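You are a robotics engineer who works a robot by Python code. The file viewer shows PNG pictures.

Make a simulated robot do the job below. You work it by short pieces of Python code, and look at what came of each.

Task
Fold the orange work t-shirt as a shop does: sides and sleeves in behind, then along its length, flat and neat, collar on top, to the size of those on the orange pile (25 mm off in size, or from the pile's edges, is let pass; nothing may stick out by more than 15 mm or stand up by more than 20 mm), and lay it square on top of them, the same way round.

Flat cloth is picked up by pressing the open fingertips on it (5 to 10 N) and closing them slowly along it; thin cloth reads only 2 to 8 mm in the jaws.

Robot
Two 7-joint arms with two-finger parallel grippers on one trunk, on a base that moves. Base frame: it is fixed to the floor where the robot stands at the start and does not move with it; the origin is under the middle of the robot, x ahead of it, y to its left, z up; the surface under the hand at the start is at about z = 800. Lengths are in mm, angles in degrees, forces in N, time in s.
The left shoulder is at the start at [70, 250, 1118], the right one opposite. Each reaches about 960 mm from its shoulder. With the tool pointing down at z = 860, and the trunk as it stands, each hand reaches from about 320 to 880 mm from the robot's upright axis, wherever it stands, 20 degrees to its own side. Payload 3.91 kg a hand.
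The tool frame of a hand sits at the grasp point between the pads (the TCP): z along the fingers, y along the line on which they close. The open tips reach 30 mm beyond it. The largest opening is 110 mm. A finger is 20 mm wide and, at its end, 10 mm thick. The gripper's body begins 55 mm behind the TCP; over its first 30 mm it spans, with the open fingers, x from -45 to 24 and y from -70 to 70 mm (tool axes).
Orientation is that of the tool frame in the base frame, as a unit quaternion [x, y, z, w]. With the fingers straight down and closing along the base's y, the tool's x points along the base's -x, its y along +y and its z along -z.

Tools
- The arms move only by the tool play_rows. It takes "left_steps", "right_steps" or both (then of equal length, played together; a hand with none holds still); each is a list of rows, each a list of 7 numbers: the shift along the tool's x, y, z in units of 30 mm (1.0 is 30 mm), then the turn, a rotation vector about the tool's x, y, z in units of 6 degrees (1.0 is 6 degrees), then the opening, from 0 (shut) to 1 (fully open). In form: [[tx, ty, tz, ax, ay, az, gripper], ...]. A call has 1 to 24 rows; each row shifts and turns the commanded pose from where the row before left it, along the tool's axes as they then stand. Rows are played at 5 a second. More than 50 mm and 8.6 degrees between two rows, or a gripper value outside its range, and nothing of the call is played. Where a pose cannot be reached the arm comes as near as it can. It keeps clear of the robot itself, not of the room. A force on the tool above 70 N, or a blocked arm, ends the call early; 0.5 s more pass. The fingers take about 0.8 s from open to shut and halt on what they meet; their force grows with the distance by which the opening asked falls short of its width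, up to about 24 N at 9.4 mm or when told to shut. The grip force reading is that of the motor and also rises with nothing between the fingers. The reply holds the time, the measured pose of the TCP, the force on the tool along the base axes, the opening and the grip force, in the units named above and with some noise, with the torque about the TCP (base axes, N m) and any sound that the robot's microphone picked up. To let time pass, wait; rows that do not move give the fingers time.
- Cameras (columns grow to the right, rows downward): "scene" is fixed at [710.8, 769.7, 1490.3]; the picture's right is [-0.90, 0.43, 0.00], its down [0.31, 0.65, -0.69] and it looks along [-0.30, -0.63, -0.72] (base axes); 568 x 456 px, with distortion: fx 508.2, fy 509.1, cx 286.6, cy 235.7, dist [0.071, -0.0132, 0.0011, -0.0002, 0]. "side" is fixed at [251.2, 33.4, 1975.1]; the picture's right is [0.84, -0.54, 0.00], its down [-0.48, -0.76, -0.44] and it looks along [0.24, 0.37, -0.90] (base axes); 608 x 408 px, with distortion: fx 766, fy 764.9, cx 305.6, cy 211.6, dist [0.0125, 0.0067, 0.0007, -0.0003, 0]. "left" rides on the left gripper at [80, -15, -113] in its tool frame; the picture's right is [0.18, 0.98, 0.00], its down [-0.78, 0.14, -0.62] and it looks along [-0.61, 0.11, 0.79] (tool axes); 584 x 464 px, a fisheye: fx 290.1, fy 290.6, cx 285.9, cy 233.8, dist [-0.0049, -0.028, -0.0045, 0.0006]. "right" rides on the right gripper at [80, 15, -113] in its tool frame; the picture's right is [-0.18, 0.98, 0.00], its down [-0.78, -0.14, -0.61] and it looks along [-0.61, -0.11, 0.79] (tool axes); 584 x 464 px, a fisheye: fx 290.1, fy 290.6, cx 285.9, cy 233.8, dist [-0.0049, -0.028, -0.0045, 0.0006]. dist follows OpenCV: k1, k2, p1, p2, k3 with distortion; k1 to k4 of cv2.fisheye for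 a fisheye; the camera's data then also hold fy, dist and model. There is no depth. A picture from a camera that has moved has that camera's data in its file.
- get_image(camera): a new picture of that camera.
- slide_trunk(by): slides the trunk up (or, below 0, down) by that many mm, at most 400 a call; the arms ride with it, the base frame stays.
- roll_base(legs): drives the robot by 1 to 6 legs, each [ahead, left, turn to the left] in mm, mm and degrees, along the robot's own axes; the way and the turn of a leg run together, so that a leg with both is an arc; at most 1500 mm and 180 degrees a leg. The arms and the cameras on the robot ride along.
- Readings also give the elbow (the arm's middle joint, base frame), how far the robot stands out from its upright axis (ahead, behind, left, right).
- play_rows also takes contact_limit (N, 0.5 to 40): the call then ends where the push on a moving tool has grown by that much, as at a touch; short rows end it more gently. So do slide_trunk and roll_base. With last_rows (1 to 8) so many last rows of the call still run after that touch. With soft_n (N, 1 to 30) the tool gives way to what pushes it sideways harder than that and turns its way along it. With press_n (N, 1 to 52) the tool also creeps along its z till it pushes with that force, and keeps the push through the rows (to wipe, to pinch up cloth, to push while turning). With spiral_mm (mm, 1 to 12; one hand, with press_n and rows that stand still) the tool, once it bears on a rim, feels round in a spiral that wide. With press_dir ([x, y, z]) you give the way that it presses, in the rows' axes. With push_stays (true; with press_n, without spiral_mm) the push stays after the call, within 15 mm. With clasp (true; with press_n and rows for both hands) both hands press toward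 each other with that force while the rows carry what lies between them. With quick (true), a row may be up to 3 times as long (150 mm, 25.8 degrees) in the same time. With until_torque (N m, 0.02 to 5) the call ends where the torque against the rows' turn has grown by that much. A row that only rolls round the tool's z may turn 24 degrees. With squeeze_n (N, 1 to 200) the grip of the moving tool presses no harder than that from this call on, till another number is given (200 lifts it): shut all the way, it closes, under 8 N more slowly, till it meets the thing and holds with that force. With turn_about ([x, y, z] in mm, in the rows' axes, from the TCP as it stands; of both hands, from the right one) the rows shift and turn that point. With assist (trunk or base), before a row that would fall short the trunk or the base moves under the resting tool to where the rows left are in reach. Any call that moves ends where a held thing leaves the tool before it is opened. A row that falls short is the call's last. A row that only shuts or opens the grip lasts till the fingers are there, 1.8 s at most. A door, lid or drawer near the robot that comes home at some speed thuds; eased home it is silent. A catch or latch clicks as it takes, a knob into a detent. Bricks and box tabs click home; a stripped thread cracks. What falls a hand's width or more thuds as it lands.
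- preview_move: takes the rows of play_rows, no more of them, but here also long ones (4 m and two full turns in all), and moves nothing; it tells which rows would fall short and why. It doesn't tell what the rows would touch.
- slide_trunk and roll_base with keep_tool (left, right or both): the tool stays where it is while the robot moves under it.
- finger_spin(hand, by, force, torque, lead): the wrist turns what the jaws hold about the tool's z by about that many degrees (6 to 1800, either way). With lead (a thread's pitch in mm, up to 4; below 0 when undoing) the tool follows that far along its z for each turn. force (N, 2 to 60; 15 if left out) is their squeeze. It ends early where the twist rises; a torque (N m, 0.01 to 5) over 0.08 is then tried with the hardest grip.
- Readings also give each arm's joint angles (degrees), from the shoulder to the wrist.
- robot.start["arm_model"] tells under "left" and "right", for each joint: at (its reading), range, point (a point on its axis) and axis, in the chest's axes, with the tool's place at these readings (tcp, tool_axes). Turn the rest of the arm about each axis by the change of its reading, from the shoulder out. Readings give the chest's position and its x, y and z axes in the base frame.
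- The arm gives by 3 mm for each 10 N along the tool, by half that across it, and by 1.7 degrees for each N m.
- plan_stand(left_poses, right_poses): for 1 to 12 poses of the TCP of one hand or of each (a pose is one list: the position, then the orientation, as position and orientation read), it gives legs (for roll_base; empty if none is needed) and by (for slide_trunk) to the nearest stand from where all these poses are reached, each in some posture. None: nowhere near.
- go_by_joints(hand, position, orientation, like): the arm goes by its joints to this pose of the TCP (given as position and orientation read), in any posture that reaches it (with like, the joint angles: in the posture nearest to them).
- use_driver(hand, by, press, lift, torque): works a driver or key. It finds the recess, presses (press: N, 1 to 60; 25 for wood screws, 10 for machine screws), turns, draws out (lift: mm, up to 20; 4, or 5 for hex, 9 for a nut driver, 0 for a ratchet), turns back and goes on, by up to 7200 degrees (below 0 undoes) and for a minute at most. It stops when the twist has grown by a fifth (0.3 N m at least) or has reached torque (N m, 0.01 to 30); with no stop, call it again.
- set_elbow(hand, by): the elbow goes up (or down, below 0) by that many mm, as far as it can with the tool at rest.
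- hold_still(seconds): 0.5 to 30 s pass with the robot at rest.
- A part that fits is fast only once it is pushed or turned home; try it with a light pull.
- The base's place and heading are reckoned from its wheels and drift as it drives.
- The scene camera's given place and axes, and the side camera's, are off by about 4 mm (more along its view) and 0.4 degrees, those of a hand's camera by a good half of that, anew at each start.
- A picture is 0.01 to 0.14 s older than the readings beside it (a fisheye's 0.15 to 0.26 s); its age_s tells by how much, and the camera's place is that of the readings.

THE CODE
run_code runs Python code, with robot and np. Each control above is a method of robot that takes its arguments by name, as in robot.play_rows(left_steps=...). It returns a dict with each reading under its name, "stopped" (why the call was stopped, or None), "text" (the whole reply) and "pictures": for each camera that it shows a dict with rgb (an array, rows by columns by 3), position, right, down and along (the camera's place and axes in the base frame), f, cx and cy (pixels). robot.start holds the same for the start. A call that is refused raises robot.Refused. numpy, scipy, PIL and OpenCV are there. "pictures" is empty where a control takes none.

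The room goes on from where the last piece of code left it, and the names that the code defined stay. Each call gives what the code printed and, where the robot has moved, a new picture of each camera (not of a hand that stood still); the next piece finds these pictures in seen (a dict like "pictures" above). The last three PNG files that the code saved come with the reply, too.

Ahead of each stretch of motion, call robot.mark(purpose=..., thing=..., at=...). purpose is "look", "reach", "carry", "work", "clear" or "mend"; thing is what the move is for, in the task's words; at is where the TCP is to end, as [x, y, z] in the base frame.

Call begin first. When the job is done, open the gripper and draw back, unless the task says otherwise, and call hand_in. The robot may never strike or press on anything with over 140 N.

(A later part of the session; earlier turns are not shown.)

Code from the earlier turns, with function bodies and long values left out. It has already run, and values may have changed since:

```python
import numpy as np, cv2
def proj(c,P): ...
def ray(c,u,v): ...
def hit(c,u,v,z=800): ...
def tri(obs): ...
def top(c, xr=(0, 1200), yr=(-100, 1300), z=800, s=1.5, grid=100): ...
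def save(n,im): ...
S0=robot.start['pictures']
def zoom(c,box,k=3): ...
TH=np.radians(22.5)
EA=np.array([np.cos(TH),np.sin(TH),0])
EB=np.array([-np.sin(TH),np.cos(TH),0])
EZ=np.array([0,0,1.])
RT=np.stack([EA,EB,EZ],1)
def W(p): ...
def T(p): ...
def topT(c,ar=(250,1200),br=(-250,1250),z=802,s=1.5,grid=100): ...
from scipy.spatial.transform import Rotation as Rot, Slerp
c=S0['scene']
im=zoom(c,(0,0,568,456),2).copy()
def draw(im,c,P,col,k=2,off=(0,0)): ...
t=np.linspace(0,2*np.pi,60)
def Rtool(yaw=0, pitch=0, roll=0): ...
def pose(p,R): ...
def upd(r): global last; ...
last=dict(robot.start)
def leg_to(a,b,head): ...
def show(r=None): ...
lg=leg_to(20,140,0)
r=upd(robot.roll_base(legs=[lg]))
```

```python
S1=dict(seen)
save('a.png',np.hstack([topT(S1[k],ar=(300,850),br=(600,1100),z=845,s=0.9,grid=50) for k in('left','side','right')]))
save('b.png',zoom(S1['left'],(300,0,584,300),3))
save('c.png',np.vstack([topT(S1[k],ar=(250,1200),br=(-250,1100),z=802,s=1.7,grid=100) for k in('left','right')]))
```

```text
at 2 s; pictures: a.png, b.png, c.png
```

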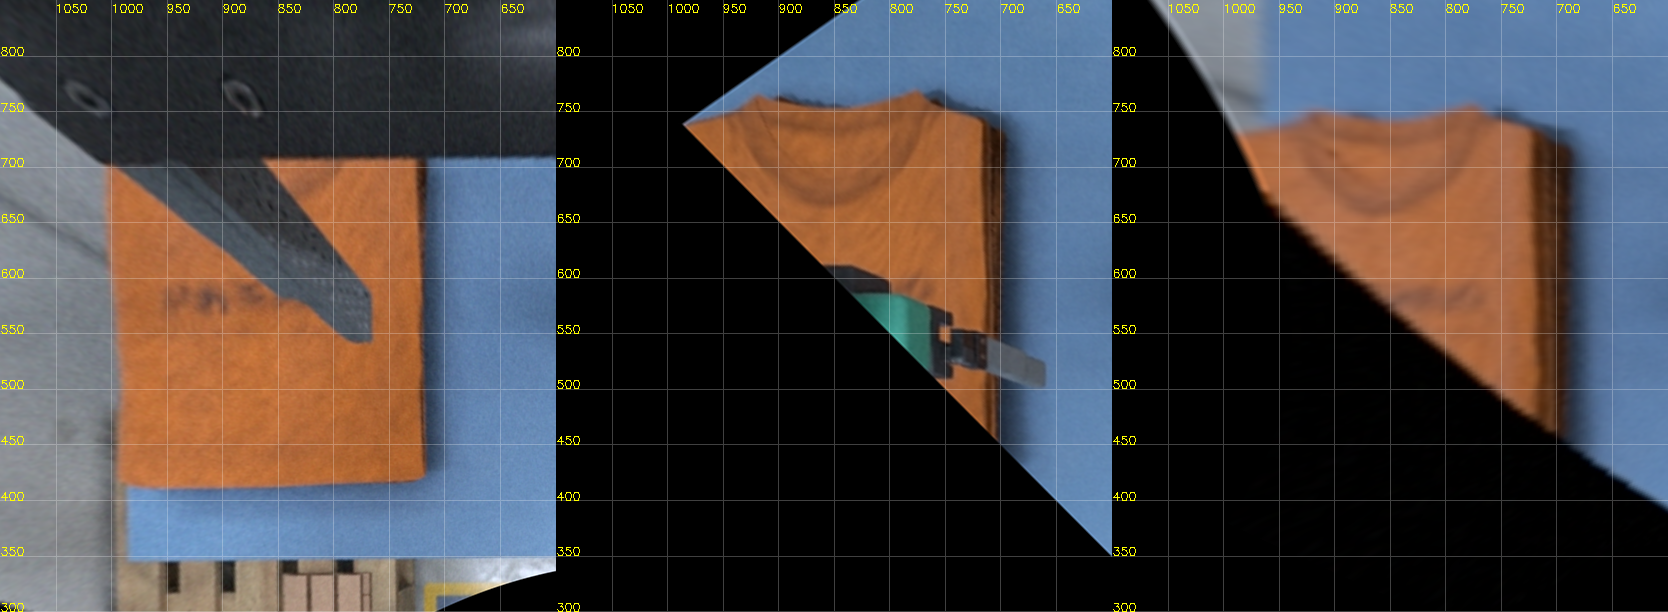

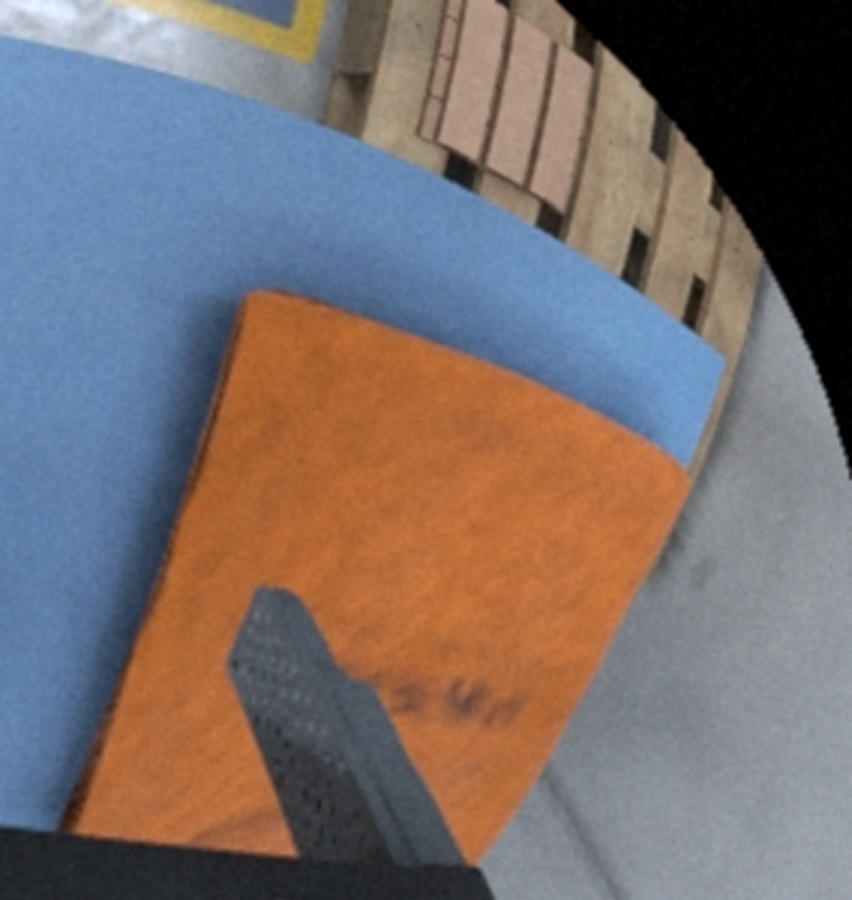

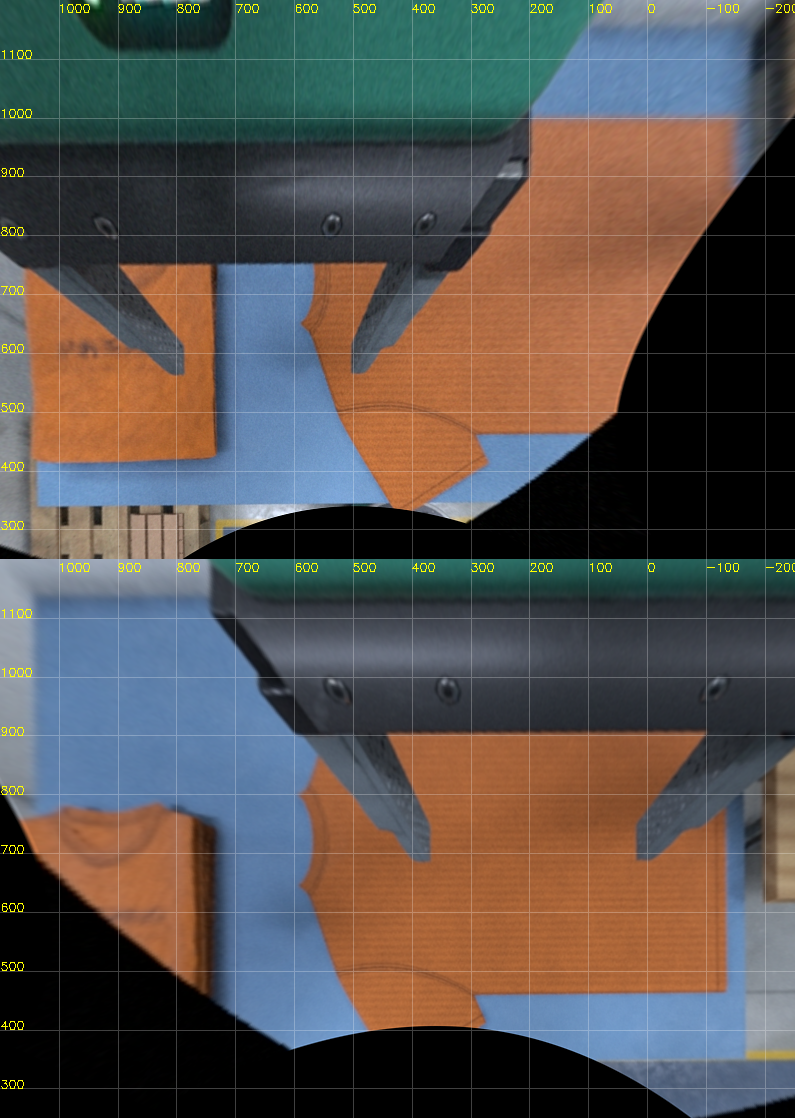

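```python
c=S1['left']
for uv in [(410,42),(417,0),(541,120),(554,88),(440,44),(448,0),(486,70)]:
    print(uv,[T(hit(c,*uv,z)).round(0)[:2] for z in (0,140,250)])
save('a.png',topT(c,ar=(-300,900),br=(-300,2300),z=0,s=2.5,grid=200))
AM=robot.start['arm_model']
def fk(h,q):
    m=AM[h];R=np.eye(3);p=np.zeros(3);pts=[];axs=[]
    for i in range(7):
        ax=np.array(m['axis'][i]);ax=ax/np.linalg.norm(ax);pt=np.array(m['point'][i])
        pts.append(R@pt+p);axs.append(R@ax)
        Ri=Rot.from_rotvec(ax*np.radians(q[i]-m['at'][i])).as_matrix()
        p=p+R@(pt-Ri@pt);R=R@Ri
    return R@np.array(m['tcp'])+p,R@np.array(m['tool_axes']).T,np.array(pts),np.array(axs)
def chest(stand=None):
    if stand is None: return np.array(last['chest position']),np.array(last['chest axes']).T
    a,b,hd,z=stand
    return W([a,b,z]),Rot.from_euler('z',22.5+hd,degrees=True).as_matrix()
for h in('left','right'):
    p,R,_,_=fk(h,last[h+'_joint angles']);cp,cR=chest();print(cR@p+cp,last[h+'_position'])
def ik(h,P,Rt,q0,stand=None,it=60):
    cp,cR=chest(stand);Pc=cR.T@(W(P)-cp);Rc=cR.T@Rt
    q=np.array(q0,float);rg=np.array(AM[h]['range']);lo=rg[:,0]+3;hi=rg[:,1]-3
    for k in range(it):
        p,R,pts,axs=fk(h,q)
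        e=np.r_[(Pc-p)/300,Rot.from_matrix(Rc@R.T).as_rotvec()]
        if np.linalg.norm(e)<1e-3:break
        J=np.vstack([np.cross(axs,p-pts).T/300,axs.T])
        act=np.ones(7)
        for _ in range(3):
            Ja=J*act;dq=Ja.T@np.linalg.solve(Ja@Ja.T+0.003*np.eye(6),e)
            bad=((q>=hi-1e-6)&(dq>0))|((q<=lo+1e-6)&(dq<0))
            if not bad.any():break
            act[bad]=0
        dq=np.degrees(dq);dq*=min(1,15/max(1e-9,np.abs(dq).max()));q=np.clip(q+dq,lo,hi)
    p,R,pts,axs=fk(h,q)
    return q,np.linalg.norm(Pc-p),np.degrees(np.linalg.norm(Rot.from_matrix(Rc@R.T).as_rotvec())),T(pts@cR.T+cp)
```

```text
(410, 42) [array([ 245., 1075.]), array([ 262., 1018.]), array([275., 973.])]
(417, 0) [array([  38., 1061.]), array([  80., 1006.]), array([113., 963.])]
(541, 120) [array([ 245., 1998.]), array([ 262., 1830.]), array([ 275., 1698.])]
(554, 88) [array([  -9., 2048.]), array([  38., 1874.]), array([  75., 1737.])]
(440, 44) [array([ 195., 1209.]), array([ 218., 1136.]), array([ 236., 1079.])]
(448, 0) [array([ -42., 1200.]), array([  10., 1128.]), array([  50., 1071.])]
(486, 70) [array([ 196., 1482.]), array([ 219., 1376.]), array([ 237., 1293.])]
[ 191.83658756  746.32156089 1052.23641792] [194.5, 749.6, 1049.2]
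[ 417.79979031  412.73726032 1145.47476528] [420.5, 416.4, 1143.2]
at 2 s; pictures: a.png
```

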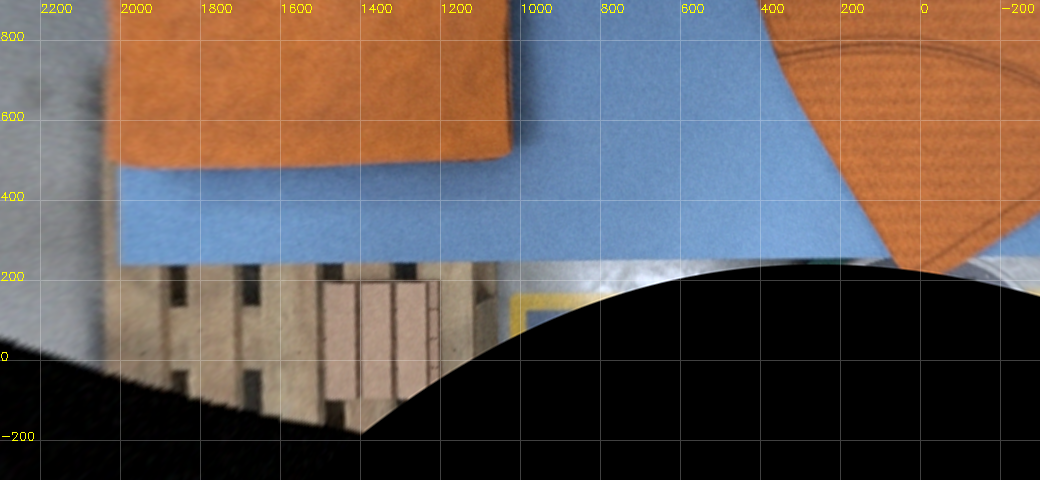

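```python
def Rh(yaw=0,ta=0,tb=0):
    # yaw about vertical first, then lean in the table frame: ta>0 fingers point toward +a, tb>0 toward +b
    R0=np.array([[-1,0,0],[0,1,0],[0,0,-1.]])
    return RT@Rot.from_euler('x',tb,degrees=True).as_matrix()@Rot.from_euler('y',-ta,degrees=True).as_matrix()@Rot.from_euler('z',yaw,degrees=True).as_matrix()@R0
def cur(h):
    R=Rot.from_quat(last[h+'_orientation']).as_matrix()
    return T(np.array(last[h+'_position'])+30*R[:,2]),R
def torows(h,path,start=None):
    # path: list of (tip in table frame, R, gap mm)
    tp,R=start if start is not None else cur(h);p=W(tp)-30*R[:,2];rows=[]
    for t2,R2,g in path:
        p2=W(t2)-30*R2[:,2]
        rows.append([float(x) for x in np.r_[R.T@(p2-p)/30,np.degrees(Rot.from_matrix(R.T@R2).as_rotvec())/6,np.clip(g/110,0,1)]])
        p,R=p2,R2
    return rows
def ease(n,k=0.6):
    u=np.arange(1,n+1)/n
    return (1-k)*u+k*(1-np.cos(np.pi*u))/2
def bez(P,s):
    P=[np.array(p,float) for p in P]
    while len(P)>1:P=[(1-s)*P[i]+s*P[i+1] for i in range(len(P)-1)]
    return P[0]
def seg(pts,R0,R1,g0,g1,n,k=0.6,rs=(0,1)):
    rv=Rot.from_matrix(R0.T@R1).as_rotvec();out=[]
    for s in ease(n,k):
        sr=np.clip((s-rs[0])/(rs[1]-rs[0]),0,1)
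        out.append((bez(pts,s),R0@Rot.from_rotvec(rv*sr).as_matrix(),g0+(g1-g0)*s))
    return out
def sim(h,path,stand=None,q=None,pr=True):
    q=np.array(last[h+'_joint angles'] if q is None else q);worst=(0,0);zmin=1e9
    for tp,R,g in path:
        q,e,er,pts=ik(h,tp-30*T(R[:,2]),R,q,stand);worst=(max(worst[0],e),max(worst[1],er));zmin=min(zmin,pts[3,2])
    if pr:print(h,'worst',np.round(worst,1),'q',q.round(0),'elbow',pts[3].round(0),'zmin',round(zmin))
    return q
def mx(rows):
    r=np.array(rows);return (np.linalg.norm(r[:,:3],axis=1).max()*30).round(1),(np.linalg.norm(r[:,3:6],axis=1).max()*6).round(1)
for yaw in(-90,90):
    tp,R=cur('left');pa=seg([tp,[385,402,900],[385,402,830]],R,Rh(yaw),110,40,16)
    q=sim('left',pa)
    for ta in(0,-15,-25):
        sim('left',seg([[404,402,803],[583,402,1150],[762,402,815]],Rh(yaw),Rh(yaw,ta),0,0,16),q=q)
    print(robot.preview_move(left_steps=torows('left',pa))['text'])
tp,R=cur('right');pa=seg([tp,[490,-110,920],[490,-110,830]],R,Rh(-45),110,40,16)
q=sim('right',pa)
for ta in(0,-15,-25):
    sim('right',seg([[502,-96,803],[583,-96,950],[664,-96,815]],Rh(-45),Rh(-135,ta),0,0,16),q=q)
print(robot.preview_move(right_steps=torows('right',pa))['text'])
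```

```text
left worst [0.2 0. ] q [ 113.   60. -131.  139.   82.  -68.  -14.] elbow [ 280.  728. 1191.] zmin 1167
left worst [0. 0.] q [  97.   27. -119.   61.  109.  -71.  -61.] elbow [ 446.  556. 1152.] zmin 1152
left worst [0.1 0. ] q [  92.   17. -119.   38.  119.  -88.  -74.] elbow [ 471.  490. 1121.] zmin 1121
left worst [6.5 0.5] q [  84.    2. -121.    5.  121. -106.  -89.] elbow [ 481.  390. 1062.] zmin 1062
every row is in reach
left worst [0.1 0. ] q [ 114.   60. -132.  139.   82.  -67.  166.] elbow [ 281.  727. 1194.] zmin 1167
left worst [0. 0.] q [  97.   27. -120.   61.  110.  -70.  119.] elbow [ 446.  555. 1154.] zmin 1154
left worst [0.1 0. ] q [  92.   17. -120.   38.  119.  -88.  106.] elbow [ 471.  489. 1122.] zmin 1122
left worst [6.6 0.5] q [  84.    2. -122.    5.  122. -106.   91.] elbow [ 481.  390. 1062.] zmin 1062
every row is in reach
right worst [0.1 0. ] q [  94.   57. -106.  122.  -95.   78.  -68.] elbow [ 328. -434. 1127.] zmin 1127
right worst [0.2 0. ] q [  91.   40. -103.   88.  -89.   77.    3.] elbow [ 410. -353. 1117.] zmin 1117
right worst [0.2 0. ] q [  91.   34. -105.   74.  -76.   87.   -6.] elbow [ 435. -315. 1116.] zmin 1116
right worst [0.2 0. ] q [  89.   29. -106.   64.  -69.   96.  -11.] elbow [ 451. -284. 1109.] zmin 1109
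every row is in reach
at 2 s; pictures: scene, side
```

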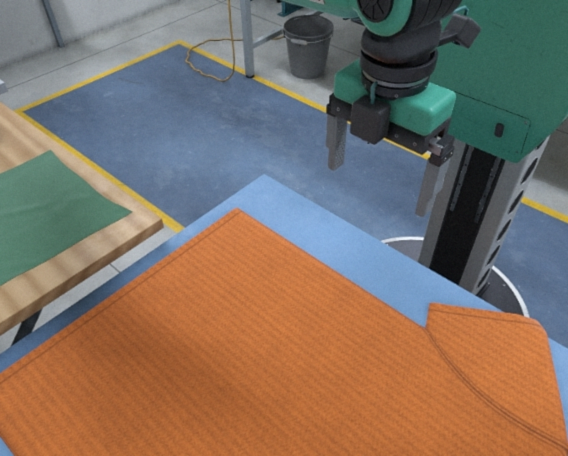

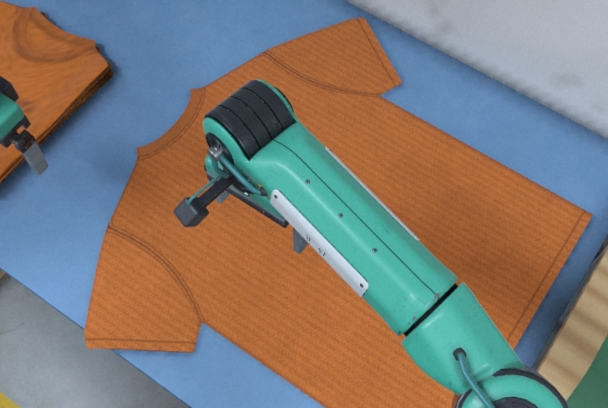

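```python
def play(L=None,Rr=None,**kw):
    a={}
    if L is not None:a['left_steps']=torows('left',L)
    if Rr is not None:a['right_steps']=torows('right',Rr)
    print({k:mx(v) for k,v in a.items()})
    r=upd(robot.play_rows(**a,**kw));show(r);return r
def mark(p,t,at): robot.mark(purpose=p,thing=t,at=[float(x) for x in W(at)])
tp,R=cur('left');pl=seg([tp,[385,402,920],[385,402,828]],R,Rh(-90),110,40,15)
tp,R=cur('right');pr=seg([tp,[490,-108,960],[490,-108,828]],R,Rh(-45),110,40,15)
mark('reach','near sleeve and hem corner of the orange t-shirt',[385,402,858])
r=play(pl,pr)
```

```text
{'left_steps': (np.float64(30.9), np.float64(8.1)), 'right_steps': (np.float64(45.6), np.float64(4.1))}
t 6.5 stopped None
left T [384.  401.7 859.8] z-axis [ 0.  0. -1.] y-axis [1. 0. 0.] F [-0.1  0.1 -0.2] gap 39.7 gf 0.0 q [109.3, 62.1, -125.7, 139.7, 81.3, -71.3, -14.2] elb [ 275.  735. 1173.]
right T [ 488.8 -107.6  859.2] z-axis [-0. -0. -1.] y-axis [ 0.71  0.71 -0.  ] F [-0.   0.2  0.1] gap 39.2 gf 0.1 q [93.3, 56.7, -105.2, 123.1, -95.4, 78.6, -67.8] elb [ 328. -435. 1126.]
base [ 17.4 139.4] 0.7 chest z 1117.2
at 7 s; pictures: scene, right, left, side
```

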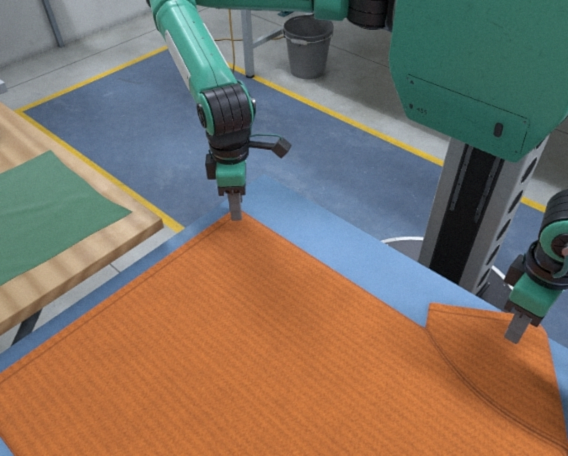

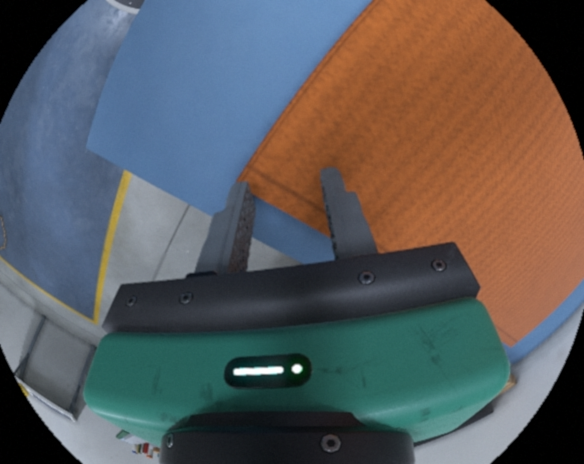

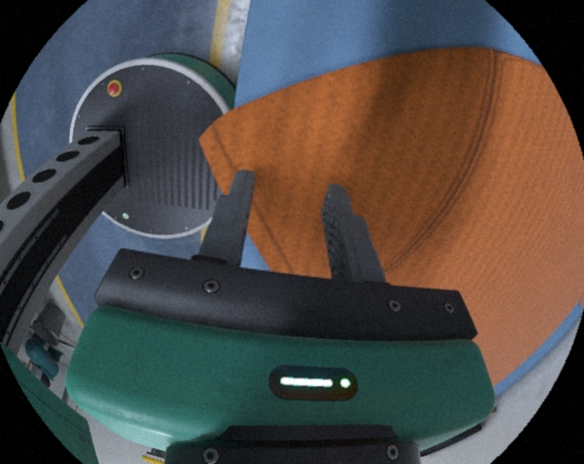

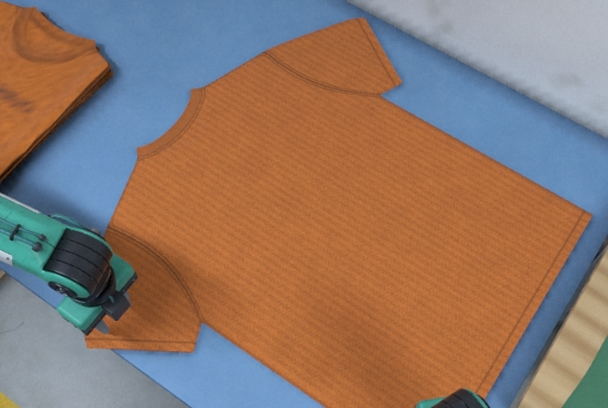

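```python
S2=dict(seen)
def foot(im,ar,br,s,h,tip=None,R=None,gap=None,col=(0,255,0)):
    t0,R0=cur(h);tip=t0 if tip is None else np.array(tip,float);R=R0 if R is None else R;gap=last[h+'_finger_gap'] if gap is None else gap
    x=T(R[:,0]);y=T(R[:,1])
    for sg in(-1,1):
        P=np.array([tip+x*i+y*sg*(gap/2+j) for i,j in[(-10,0),(10,0),(10,10),(-10,10)]])
        cv2.polylines(im,[np.stack([(br[1]-P[:,1])/s,(ar[1]-P[:,0])/s],1).round().astype(np.int32)],True,col,1)
    return im
def near(h,c=None,z=802,w=100,s=0.4,ctr=None,**kw):
    t=cur(h)[0] if ctr is None else ctr;ar=(t[0]-w,t[0]+w);br=(t[1]-w,t[1]+w)
    return foot(topT(c or seen[h],ar,br,z,s,20),ar,br,s,h,**kw)
save('a.png',np.hstack([near('left'),near('right')]))
for h in('left','right'):
    t,R=cur(h);g=last[h+'_finger_gap']
    print(h,[proj(seen[h],W(t)+R[:,1]*sg*g/2+R[:,0]*10).round(1) for sg in(-1,1)])
save('b.png',np.hstack([zoom(seen['left'],(180,110,380,260),4),zoom(seen['right'],(190,120,390,270),4)]))
```

```text
left [array([254.2, 170.8]), array([325. , 182.2])]
right [array([247.4, 180. ]), array([317.9, 168.5])]
at 7 s; pictures: a.png, b.png
```

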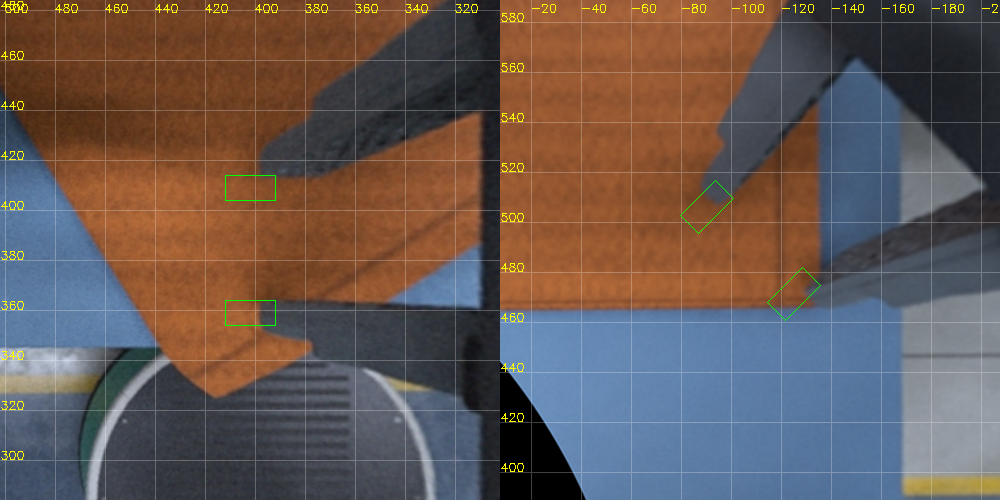

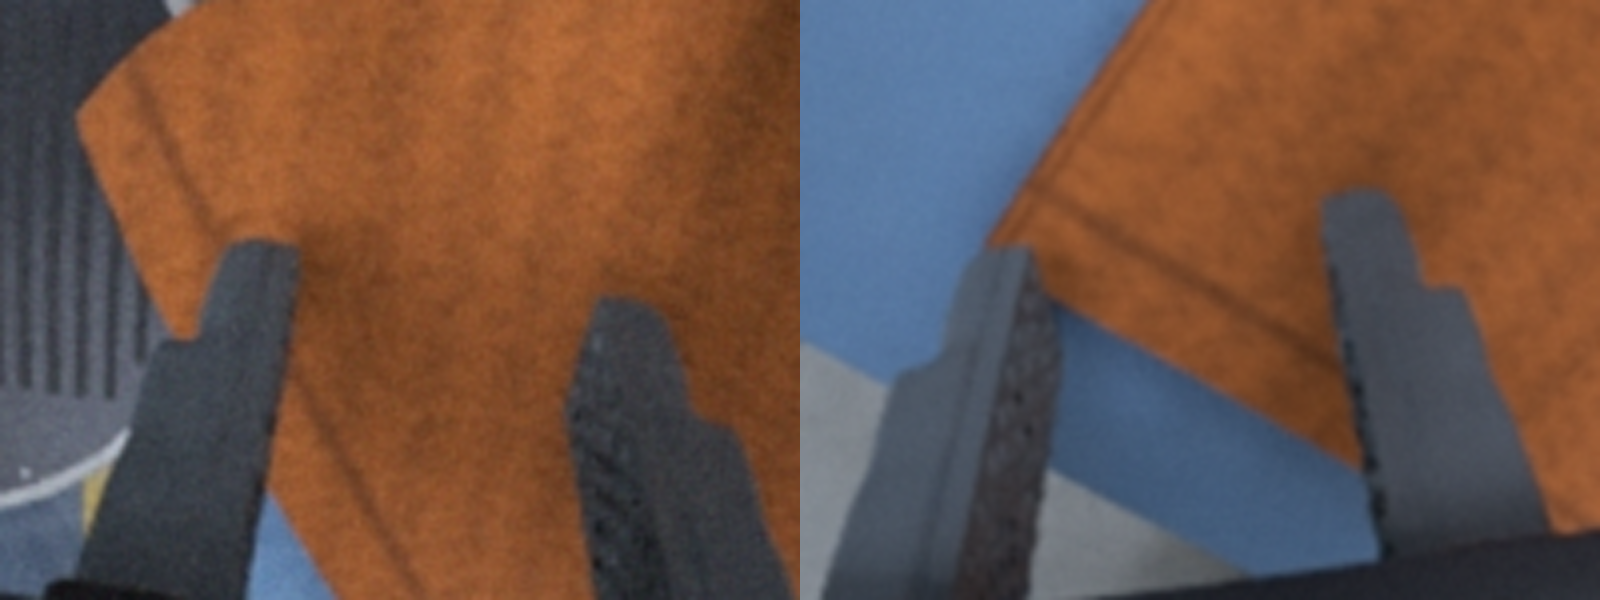

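```python
mark('reach','near sleeve and hem corner of the orange t-shirt',[382,404,832])
tp,R=cur('left');pl=seg([tp,[382,404,808]],R,Rh(-90),40,40,3)
tp,R=cur('right');pr=seg([tp,[492,-106,808]],R,Rh(-45),40,40,3)
r=play(pl,pr)
g=40/110
r=upd(robot.play_rows(left_steps=[[0,0,0,0,0,0,g]]*5,right_steps=[[0,0,0,0,0,0,g]]*5,press_n=7));print(r['text']);show()
```

```text
{'left_steps': (np.float64(9.5), np.float64(0.1)), 'right_steps': (np.float64(9.3), np.float64(0.1))}
t 7.5 stopped None
left T [381.4 403.6 837.3] z-axis [ 0.  0. -1.] y-axis [1. 0. 0.] F [ 0.1 -0.   0. ] gap 39.7 gf 0.1 q [102.8, 62.9, -123.3, 139.1, 76.8, -71.4, -13.8] elb [ 275.  738. 1151.]
right T [ 492.4 -106.6  837.2] z-axis [ 0.  0. -1.] y-axis [0.71 0.71 0.01] F [0.1 0.2 0.1] gap 39.2 gf 0.1 q [91.0, 56.1, -106.2, 121.9, -97.9, 76.4, -67.7] elb [ 331. -432. 1117.]
base [ 17.4 139.4] 0.7 chest z 1117.6
t: 8.8
left_position: [198.1, 518.7, 833.7]
left_orientation: [0.555, 0.832, 0.001, 0.001]
left_ft_force: [-1.0, 1.1, 7.8]
left_mean force: [-0.09, 0.47, 3.66]
left_ft_torque: [0.05, 0.01, 0.01]
left_finger_gap: 39.7
left_grasp_force: 0.1
left_joint angles: [102.2, 62.7, -123.4, 138.9, 76.0, -71.1, -13.6]
left_elbow: [-26.2, 787.1, 1149.1]
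right_position: [495.6, 89.9, 834.2]
right_orientation: [0.195, 0.981, 0.002, 0.002]
right_ft_force: [0.7, -0.5, 7.5]
right_mean force: [0.32, -0.25, 4.24]
right_ft_torque: [-0.1, -0.05, 0.01]
right_finger_gap: 39.2
right_grasp_force: 0.0
right_joint angles: [90.6, 55.9, -106.3, 121.8, -98.6, 76.1, -67.6]
right_elbow: [472.0, -271.0, 1115.0]
left joints allow a turn about the tool's z of: [160.0, -190.0]
right joints allow a turn about the tool's z of: [240.0, -100.0]
trunk travel left (down, up): [-553.0, 387.0]
robot x, y, heading: [-37.3, 135.4, 23.2]
stands out: [530.0, 290.0, 670.0, 650.0]
chest position: [-34.6, 133.8, 1117.7]
chest axes: [[0.9201, 0.3917, -0.0022], [-0.3917, 0.9201, -0.0001], [0.002, 0.001, 1.0]]
t 8.8 stopped None
left T [381.5 403.4 833.7] z-axis [ 0. -0. -1.] y-axis [1. 0. 0.] F [-0.5  1.4  7.8] gap 39.7 gf 0.1 q [102.2, 62.7, -123.4, 138.9, 76.0, -71.1, -13.6] elb [ 277.  737. 1149.]
right T [ 492.3 -106.6  834.2] z-axis [ 0.01  0.   -1.  ] y-axis [0.71 0.71 0.  ] F [ 0.5 -0.7  7.5] gap 39.2 gf 0.0 q [90.6, 55.9, -106.3, 121.8, -98.6, 76.1, -67.6] elb [ 332. -431. 1115.]
base [ 17.4 139.4] 0.7 chest z 1117.7
at 9 s; pictures: scene, right, left, side
```

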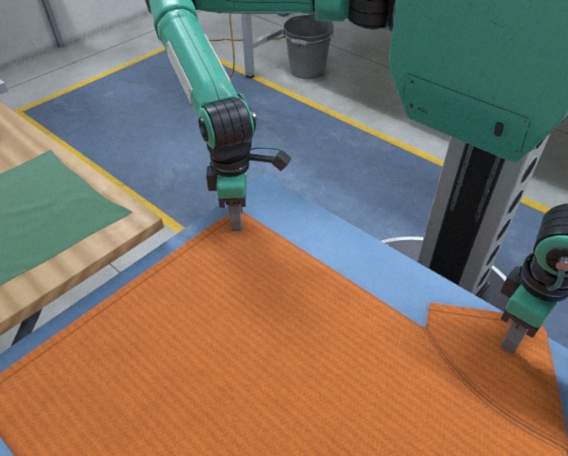

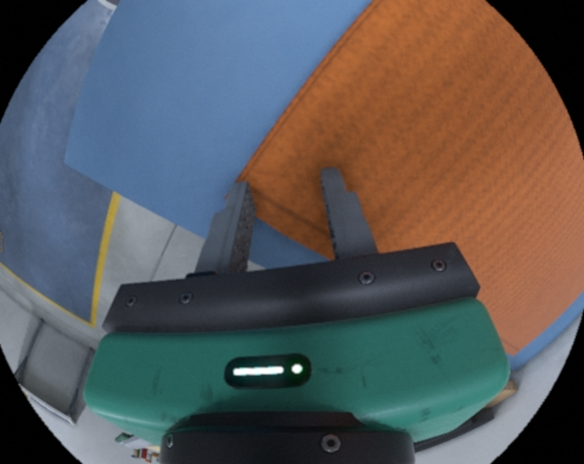

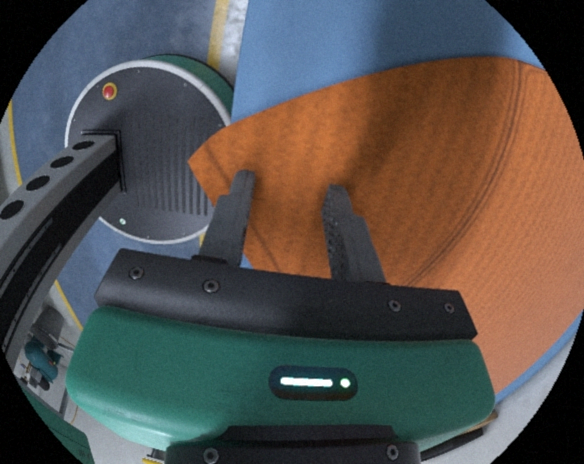

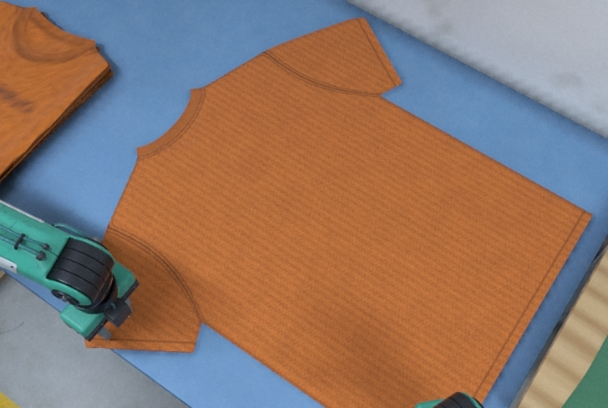

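```python
def pinchrows(g0,dy,n=8,hold=2):
    return [[0,dy/n/30,0,0,0,0,g0*(1-(i+1)/n)/110] for i in range(n)]+[[0,0,0,0,0,0,0]]*hold
mark('work','pinch the near sleeve and hem corner',[399,404,833])
r=upd(robot.play_rows(left_steps=pinchrows(40,17),right_steps=pinchrows(40,17),press_n=7));show(r)
save('b.png',np.hstack([zoom(r['pictures']['left'],(180,90,380,260),4),zoom(r['pictures']['right'],(190,100,390,270),4)]))
```

```text
t 11.0 stopped None
left T [397.5 403.3 834. ] z-axis [ 0.   -0.01 -1.  ] y-axis [1. 0. 0.] F [-1.6  0.4  7.1] gap 4.0 gf 24.1 q [102.0, 62.0, -122.5, 136.3, 77.7, -70.5, -15.7] elb [ 281.  734. 1150.]
right T [504.7 -94.7 834.1] z-axis [-0.  0. -1.] y-axis [0.71 0.71 0.  ] F [-1.7 -0.7  7.3] gap 3.4 gf 24.0 q [90.4, 53.3, -105.7, 119.4, -97.6, 76.4, -67.6] elb [ 347. -420. 1114.]
base [ 17.3 139.4] 0.7 chest z 1117.6
Traceback (most recent call last):
  File "code14", line 6, in <module>
    save('b.png',np.hstack([zoom(r['pictures']['left'],(180,90,380,260),4),zoom(r['pictures']['right'],(190,100,390,270),4)]))
                                 ~~~~~~~~~~~~~^^^^^^^^
KeyError: 'left'
at 11 s; pictures: scene, right, left, side
```

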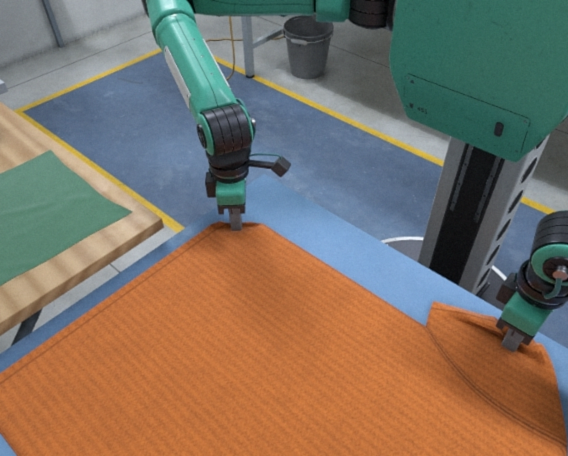

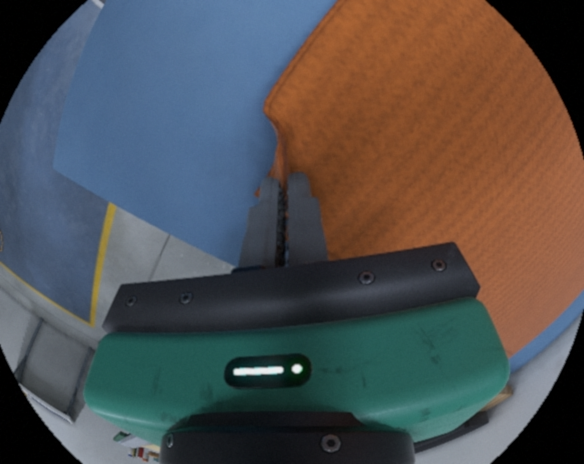

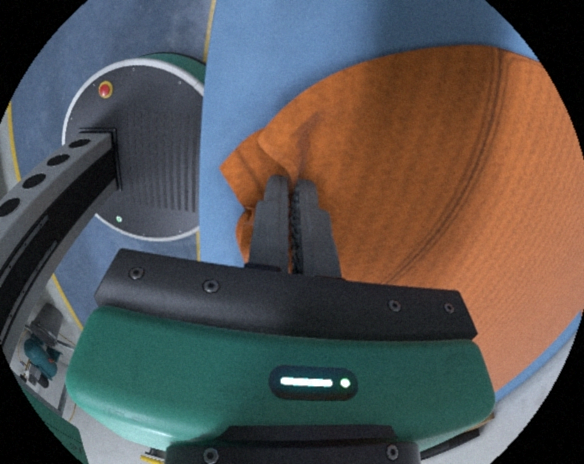

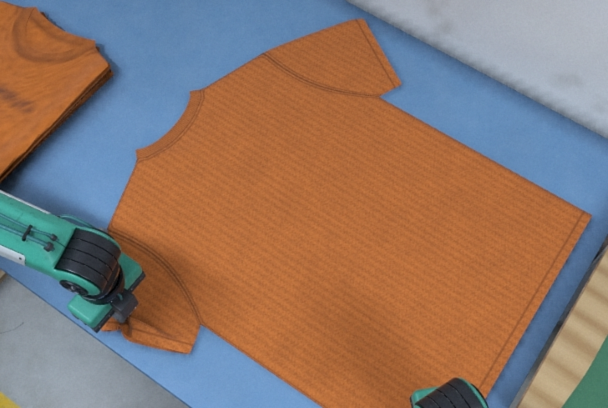

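```python
def arcpt(p0,m,phi,zend,k=0.9,axis=0):
    # mirror p0 about coordinate m along axis; phi 0..pi
    r=m-p0[axis];kk=1-(1-k)*np.sin(phi)**0.7 if 0<phi<np.pi-1e-9 else 1
    p=np.array(p0,float);p[axis]=m-r*np.cos(phi)*kk
    p[2]=p0[2]+abs(r)*np.sin(phi)*kk+(zend-p0[2])*phi/np.pi
    return p
L0=np.array([398.5,403.3,804]);R0_=np.array([505,-94.5,804]);M1=580
def f1(phi):
    u=phi/np.pi
    pl=arcpt(L0,M1,phi,816,0.9);pr=arcpt(R0_,M1,phi,816,1.0)
    w=np.clip((u-0.25)/0.7,0,1)
    return (pl,Rh(-90,-16*w),0),(pr,Rh(-45-90*np.clip(u/0.85,0,1),-25*w),0)
ph=ease(12,0.5)*np.radians(110)
P=[f1(p) for p in ph]
mark('work','fold the near side and sleeve in',P[-1][0][0]+[0,0,30])
r=play([p[0] for p in P],[p[1] for p in P])
```

```text
{'left_steps': (np.float64(35.0), np.float64(1.5)), 'right_steps': (np.float64(16.7), np.float64(7.3))}
t 13.9 stopped None
left T [642.1 402.6 992.3] z-axis [-0.15  0.   -0.99] y-axis [ 0.99 -0.   -0.15] F [-0.1 -0.3 -0.2] gap 3.8 gf 23.6 q [109.6, 40.9, -109.9, 87.6, 110.4, -90.2, -47.8] elb [ 380.  638. 1216.]
right T [611.9 -93.9 908.8] z-axis [-0.22 -0.   -0.98] y-axis [ 0.92 -0.33 -0.2 ] F [0.1 0.1 0.2] gap 3.2 gf 24.1 q [95.7, 42.3, -101.1, 93.0, -76.7, 90.5, -20.6] elb [ 399. -364. 1144.]
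base [ 17.4 139.4] 0.7 chest z 1117.0
at 14 s; pictures: scene, right, left, side
```

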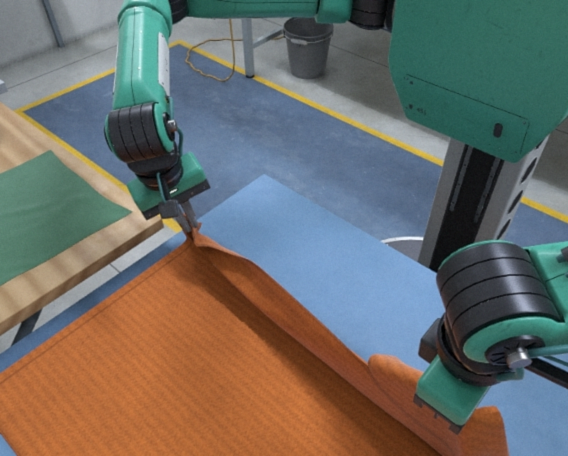

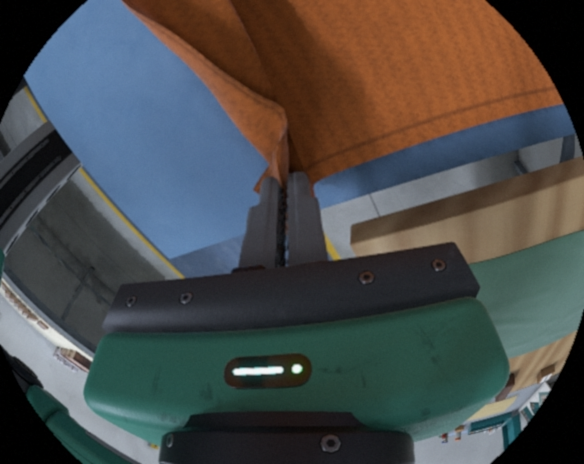

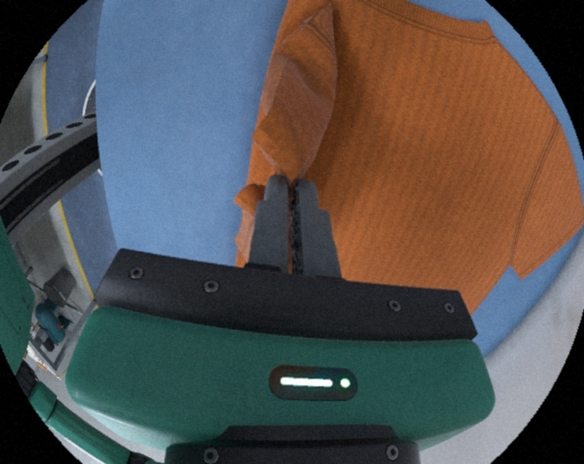

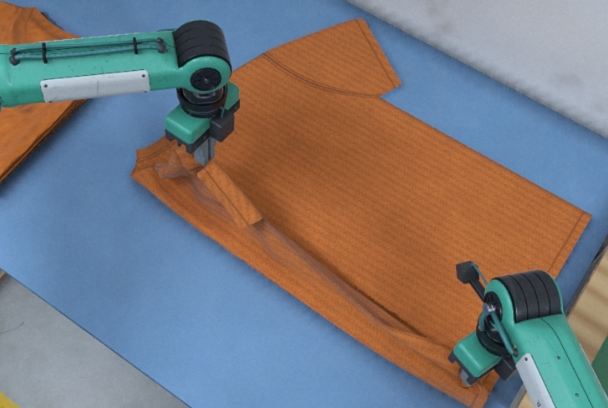

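```python
ph=np.radians(110)+ease(9,0.6)*np.radians(70)
P=[f1(p) for p in ph]
mark('work','fold the near side and sleeve in',P[-1][0][0]+[0,0,30])
r=play([p[0] for p in P],[p[1] for p in P])
def pics(*cs): 
    return {c:robot.get_image(camera=c)['pictures'][c] for c in cs}
S=pics('side')
save('a.png',topT(S['side'],ar=(400,1200),br=(-200,700),z=805,s=1.0,grid=50))
```

```text
{'left_steps': (np.float64(30.8), np.float64(1.3)), 'right_steps': (np.float64(14.0), np.float64(6.5))}
t 16.6 stopped None
left T [770.6 403.2 845.1] z-axis [-0.27 -0.   -0.96] y-axis [ 0.96  0.   -0.27] F [-0.  -0.5  0.4] gap 3.8 gf 24.8 q [90.0, 18.7, -110.7, 39.7, 111.3, -91.6, -71.7] elb [ 468.  501. 1110.]
right T [666.9 -94.5 843.7] z-axis [-0.42  0.   -0.91] y-axis [ 0.64 -0.71 -0.3 ] F [0.1 0.2 0.9] gap 3.2 gf 24.0 q [88.9, 31.0, -103.7, 68.3, -70.7, 96.0, -8.5] elb [ 444. -299. 1106.]
base [ 17.4 139.4] 0.7 chest z 1116.6
at 17 s; pictures: scene, right, left, side, a.png
```

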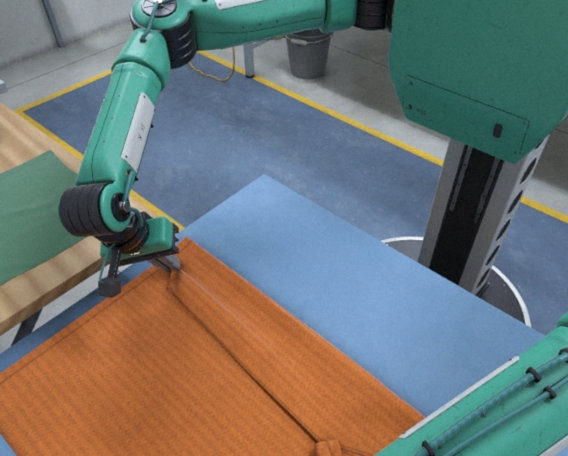

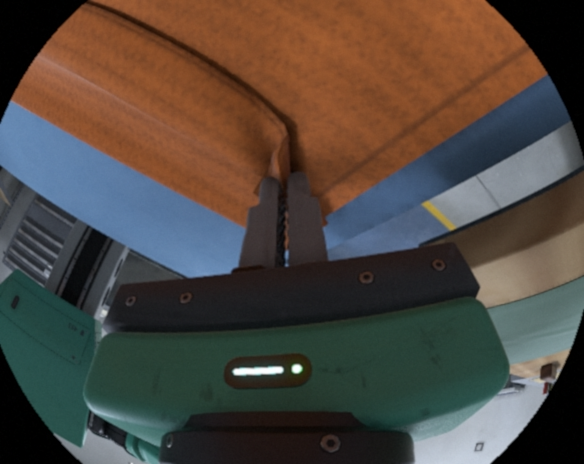

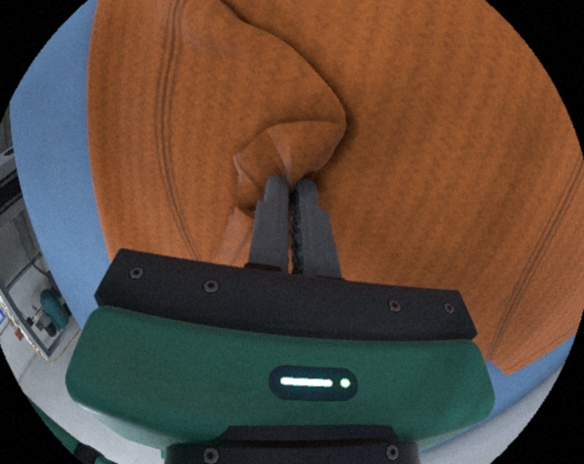

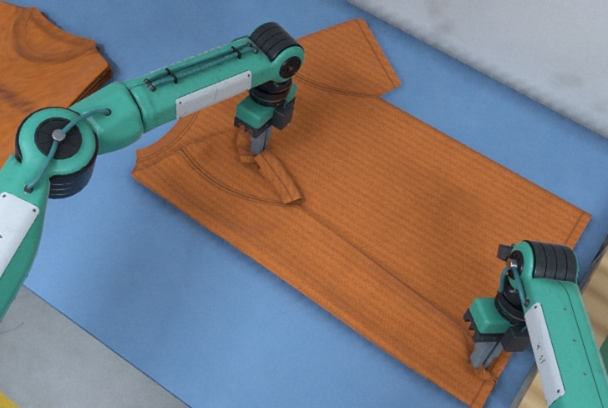

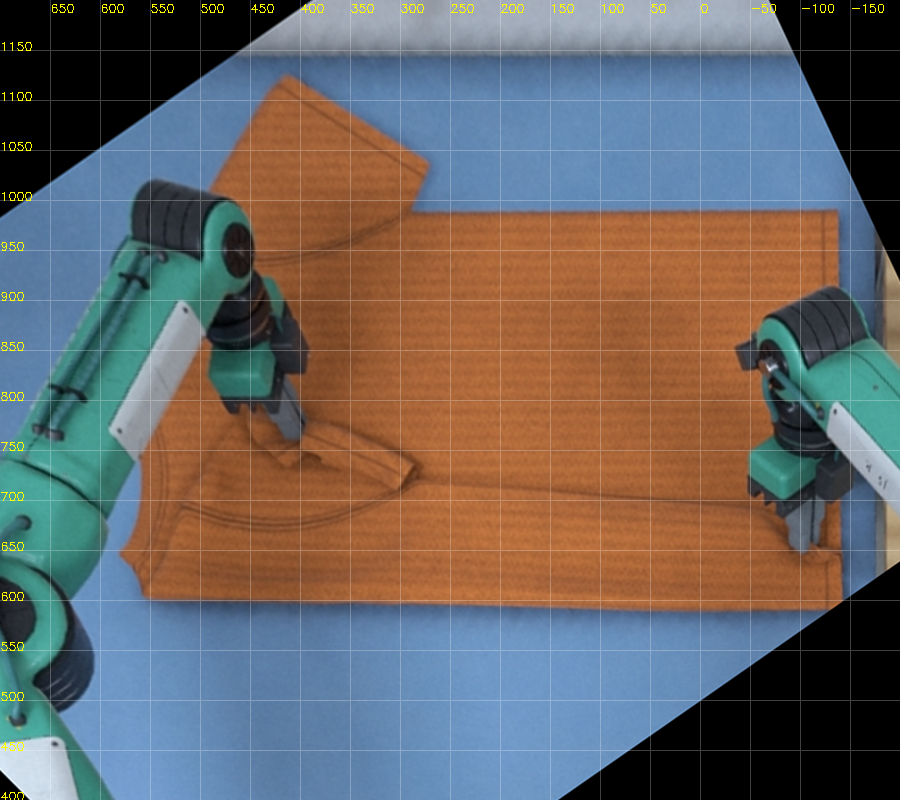

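```python
from scipy.interpolate import PchipInterpolator, CubicSpline
def spl(pts,n,k=0.5,u=None):
    pts=np.array(pts,float)
    if u is None:
        u=np.r_[0,np.cumsum(np.linalg.norm(np.diff(pts[:,:3],axis=0),axis=1))];u/=u[-1]
    return PchipInterpolator(u,pts)(ease(n,k))
def mk(A): return [(p[:3],Rh(p[3],p[4],p[5]),p[6]) for p in A]
# a,b,z,yaw,ta,tb,gap
u=[0,0.35,0.7,0.88,1]
Lp=[[762,403,816,-90,-16,0,0],[695,403,895,-90,-12,0,0],[615,403,976,-90,-6,0,0],[580,403,984,-90,-4,0,0],[566,403,976,-90,-4,0,0]]
Rp=[[654,-94.5,816,-135,-25,0,0],[630,-94.5,848,-125,-20,0,0],[595,-94.5,882,-110,-13,0,0],[578,-94.5,887,-102,-10,0,0],[571,-94.5,882,-100,-10,0,0]]
mark('mend','lay the near side again, wider',[566,403,1006])
r=play(mk(spl(Lp,11,u=u)),mk(spl(Rp,11,u=u)))
S=pics('side')
save('a.png',topT(S['side'],ar=(400,1200),br=(-200,700),z=805,s=1.0,grid=50))
```

```text
{'left_steps': (np.float64(43.4), np.float64(2.2)), 'right_steps': (np.float64(19.0), np.float64(5.7))}
t 19.3 stopped None
left T [ 567.8  402.7 1006.6] z-axis [-0.07  0.   -1.  ] y-axis [ 1.   -0.   -0.07] F [ 0.1 -0.4 -0.3] gap 3.8 gf 23.9 q [115.0, 49.2, -110.6, 105.3, 108.3, -87.3, -38.4] elb [ 334.  680. 1227.]
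right T [576.7 -94.3 912. ] z-axis [-0.18 -0.   -0.98] y-axis [ 0.97 -0.18 -0.18] F [-0.1  0.4  0.1] gap 3.2 gf 23.4 q [95.8, 46.3, -100.1, 101.6, -78.8, 89.3, -24.9] elb [ 381. -385. 1143.]
base [ 17.4 139.4] 0.7 chest z 1117.0
at 20 s; pictures: scene, right, left, side, a.png
```

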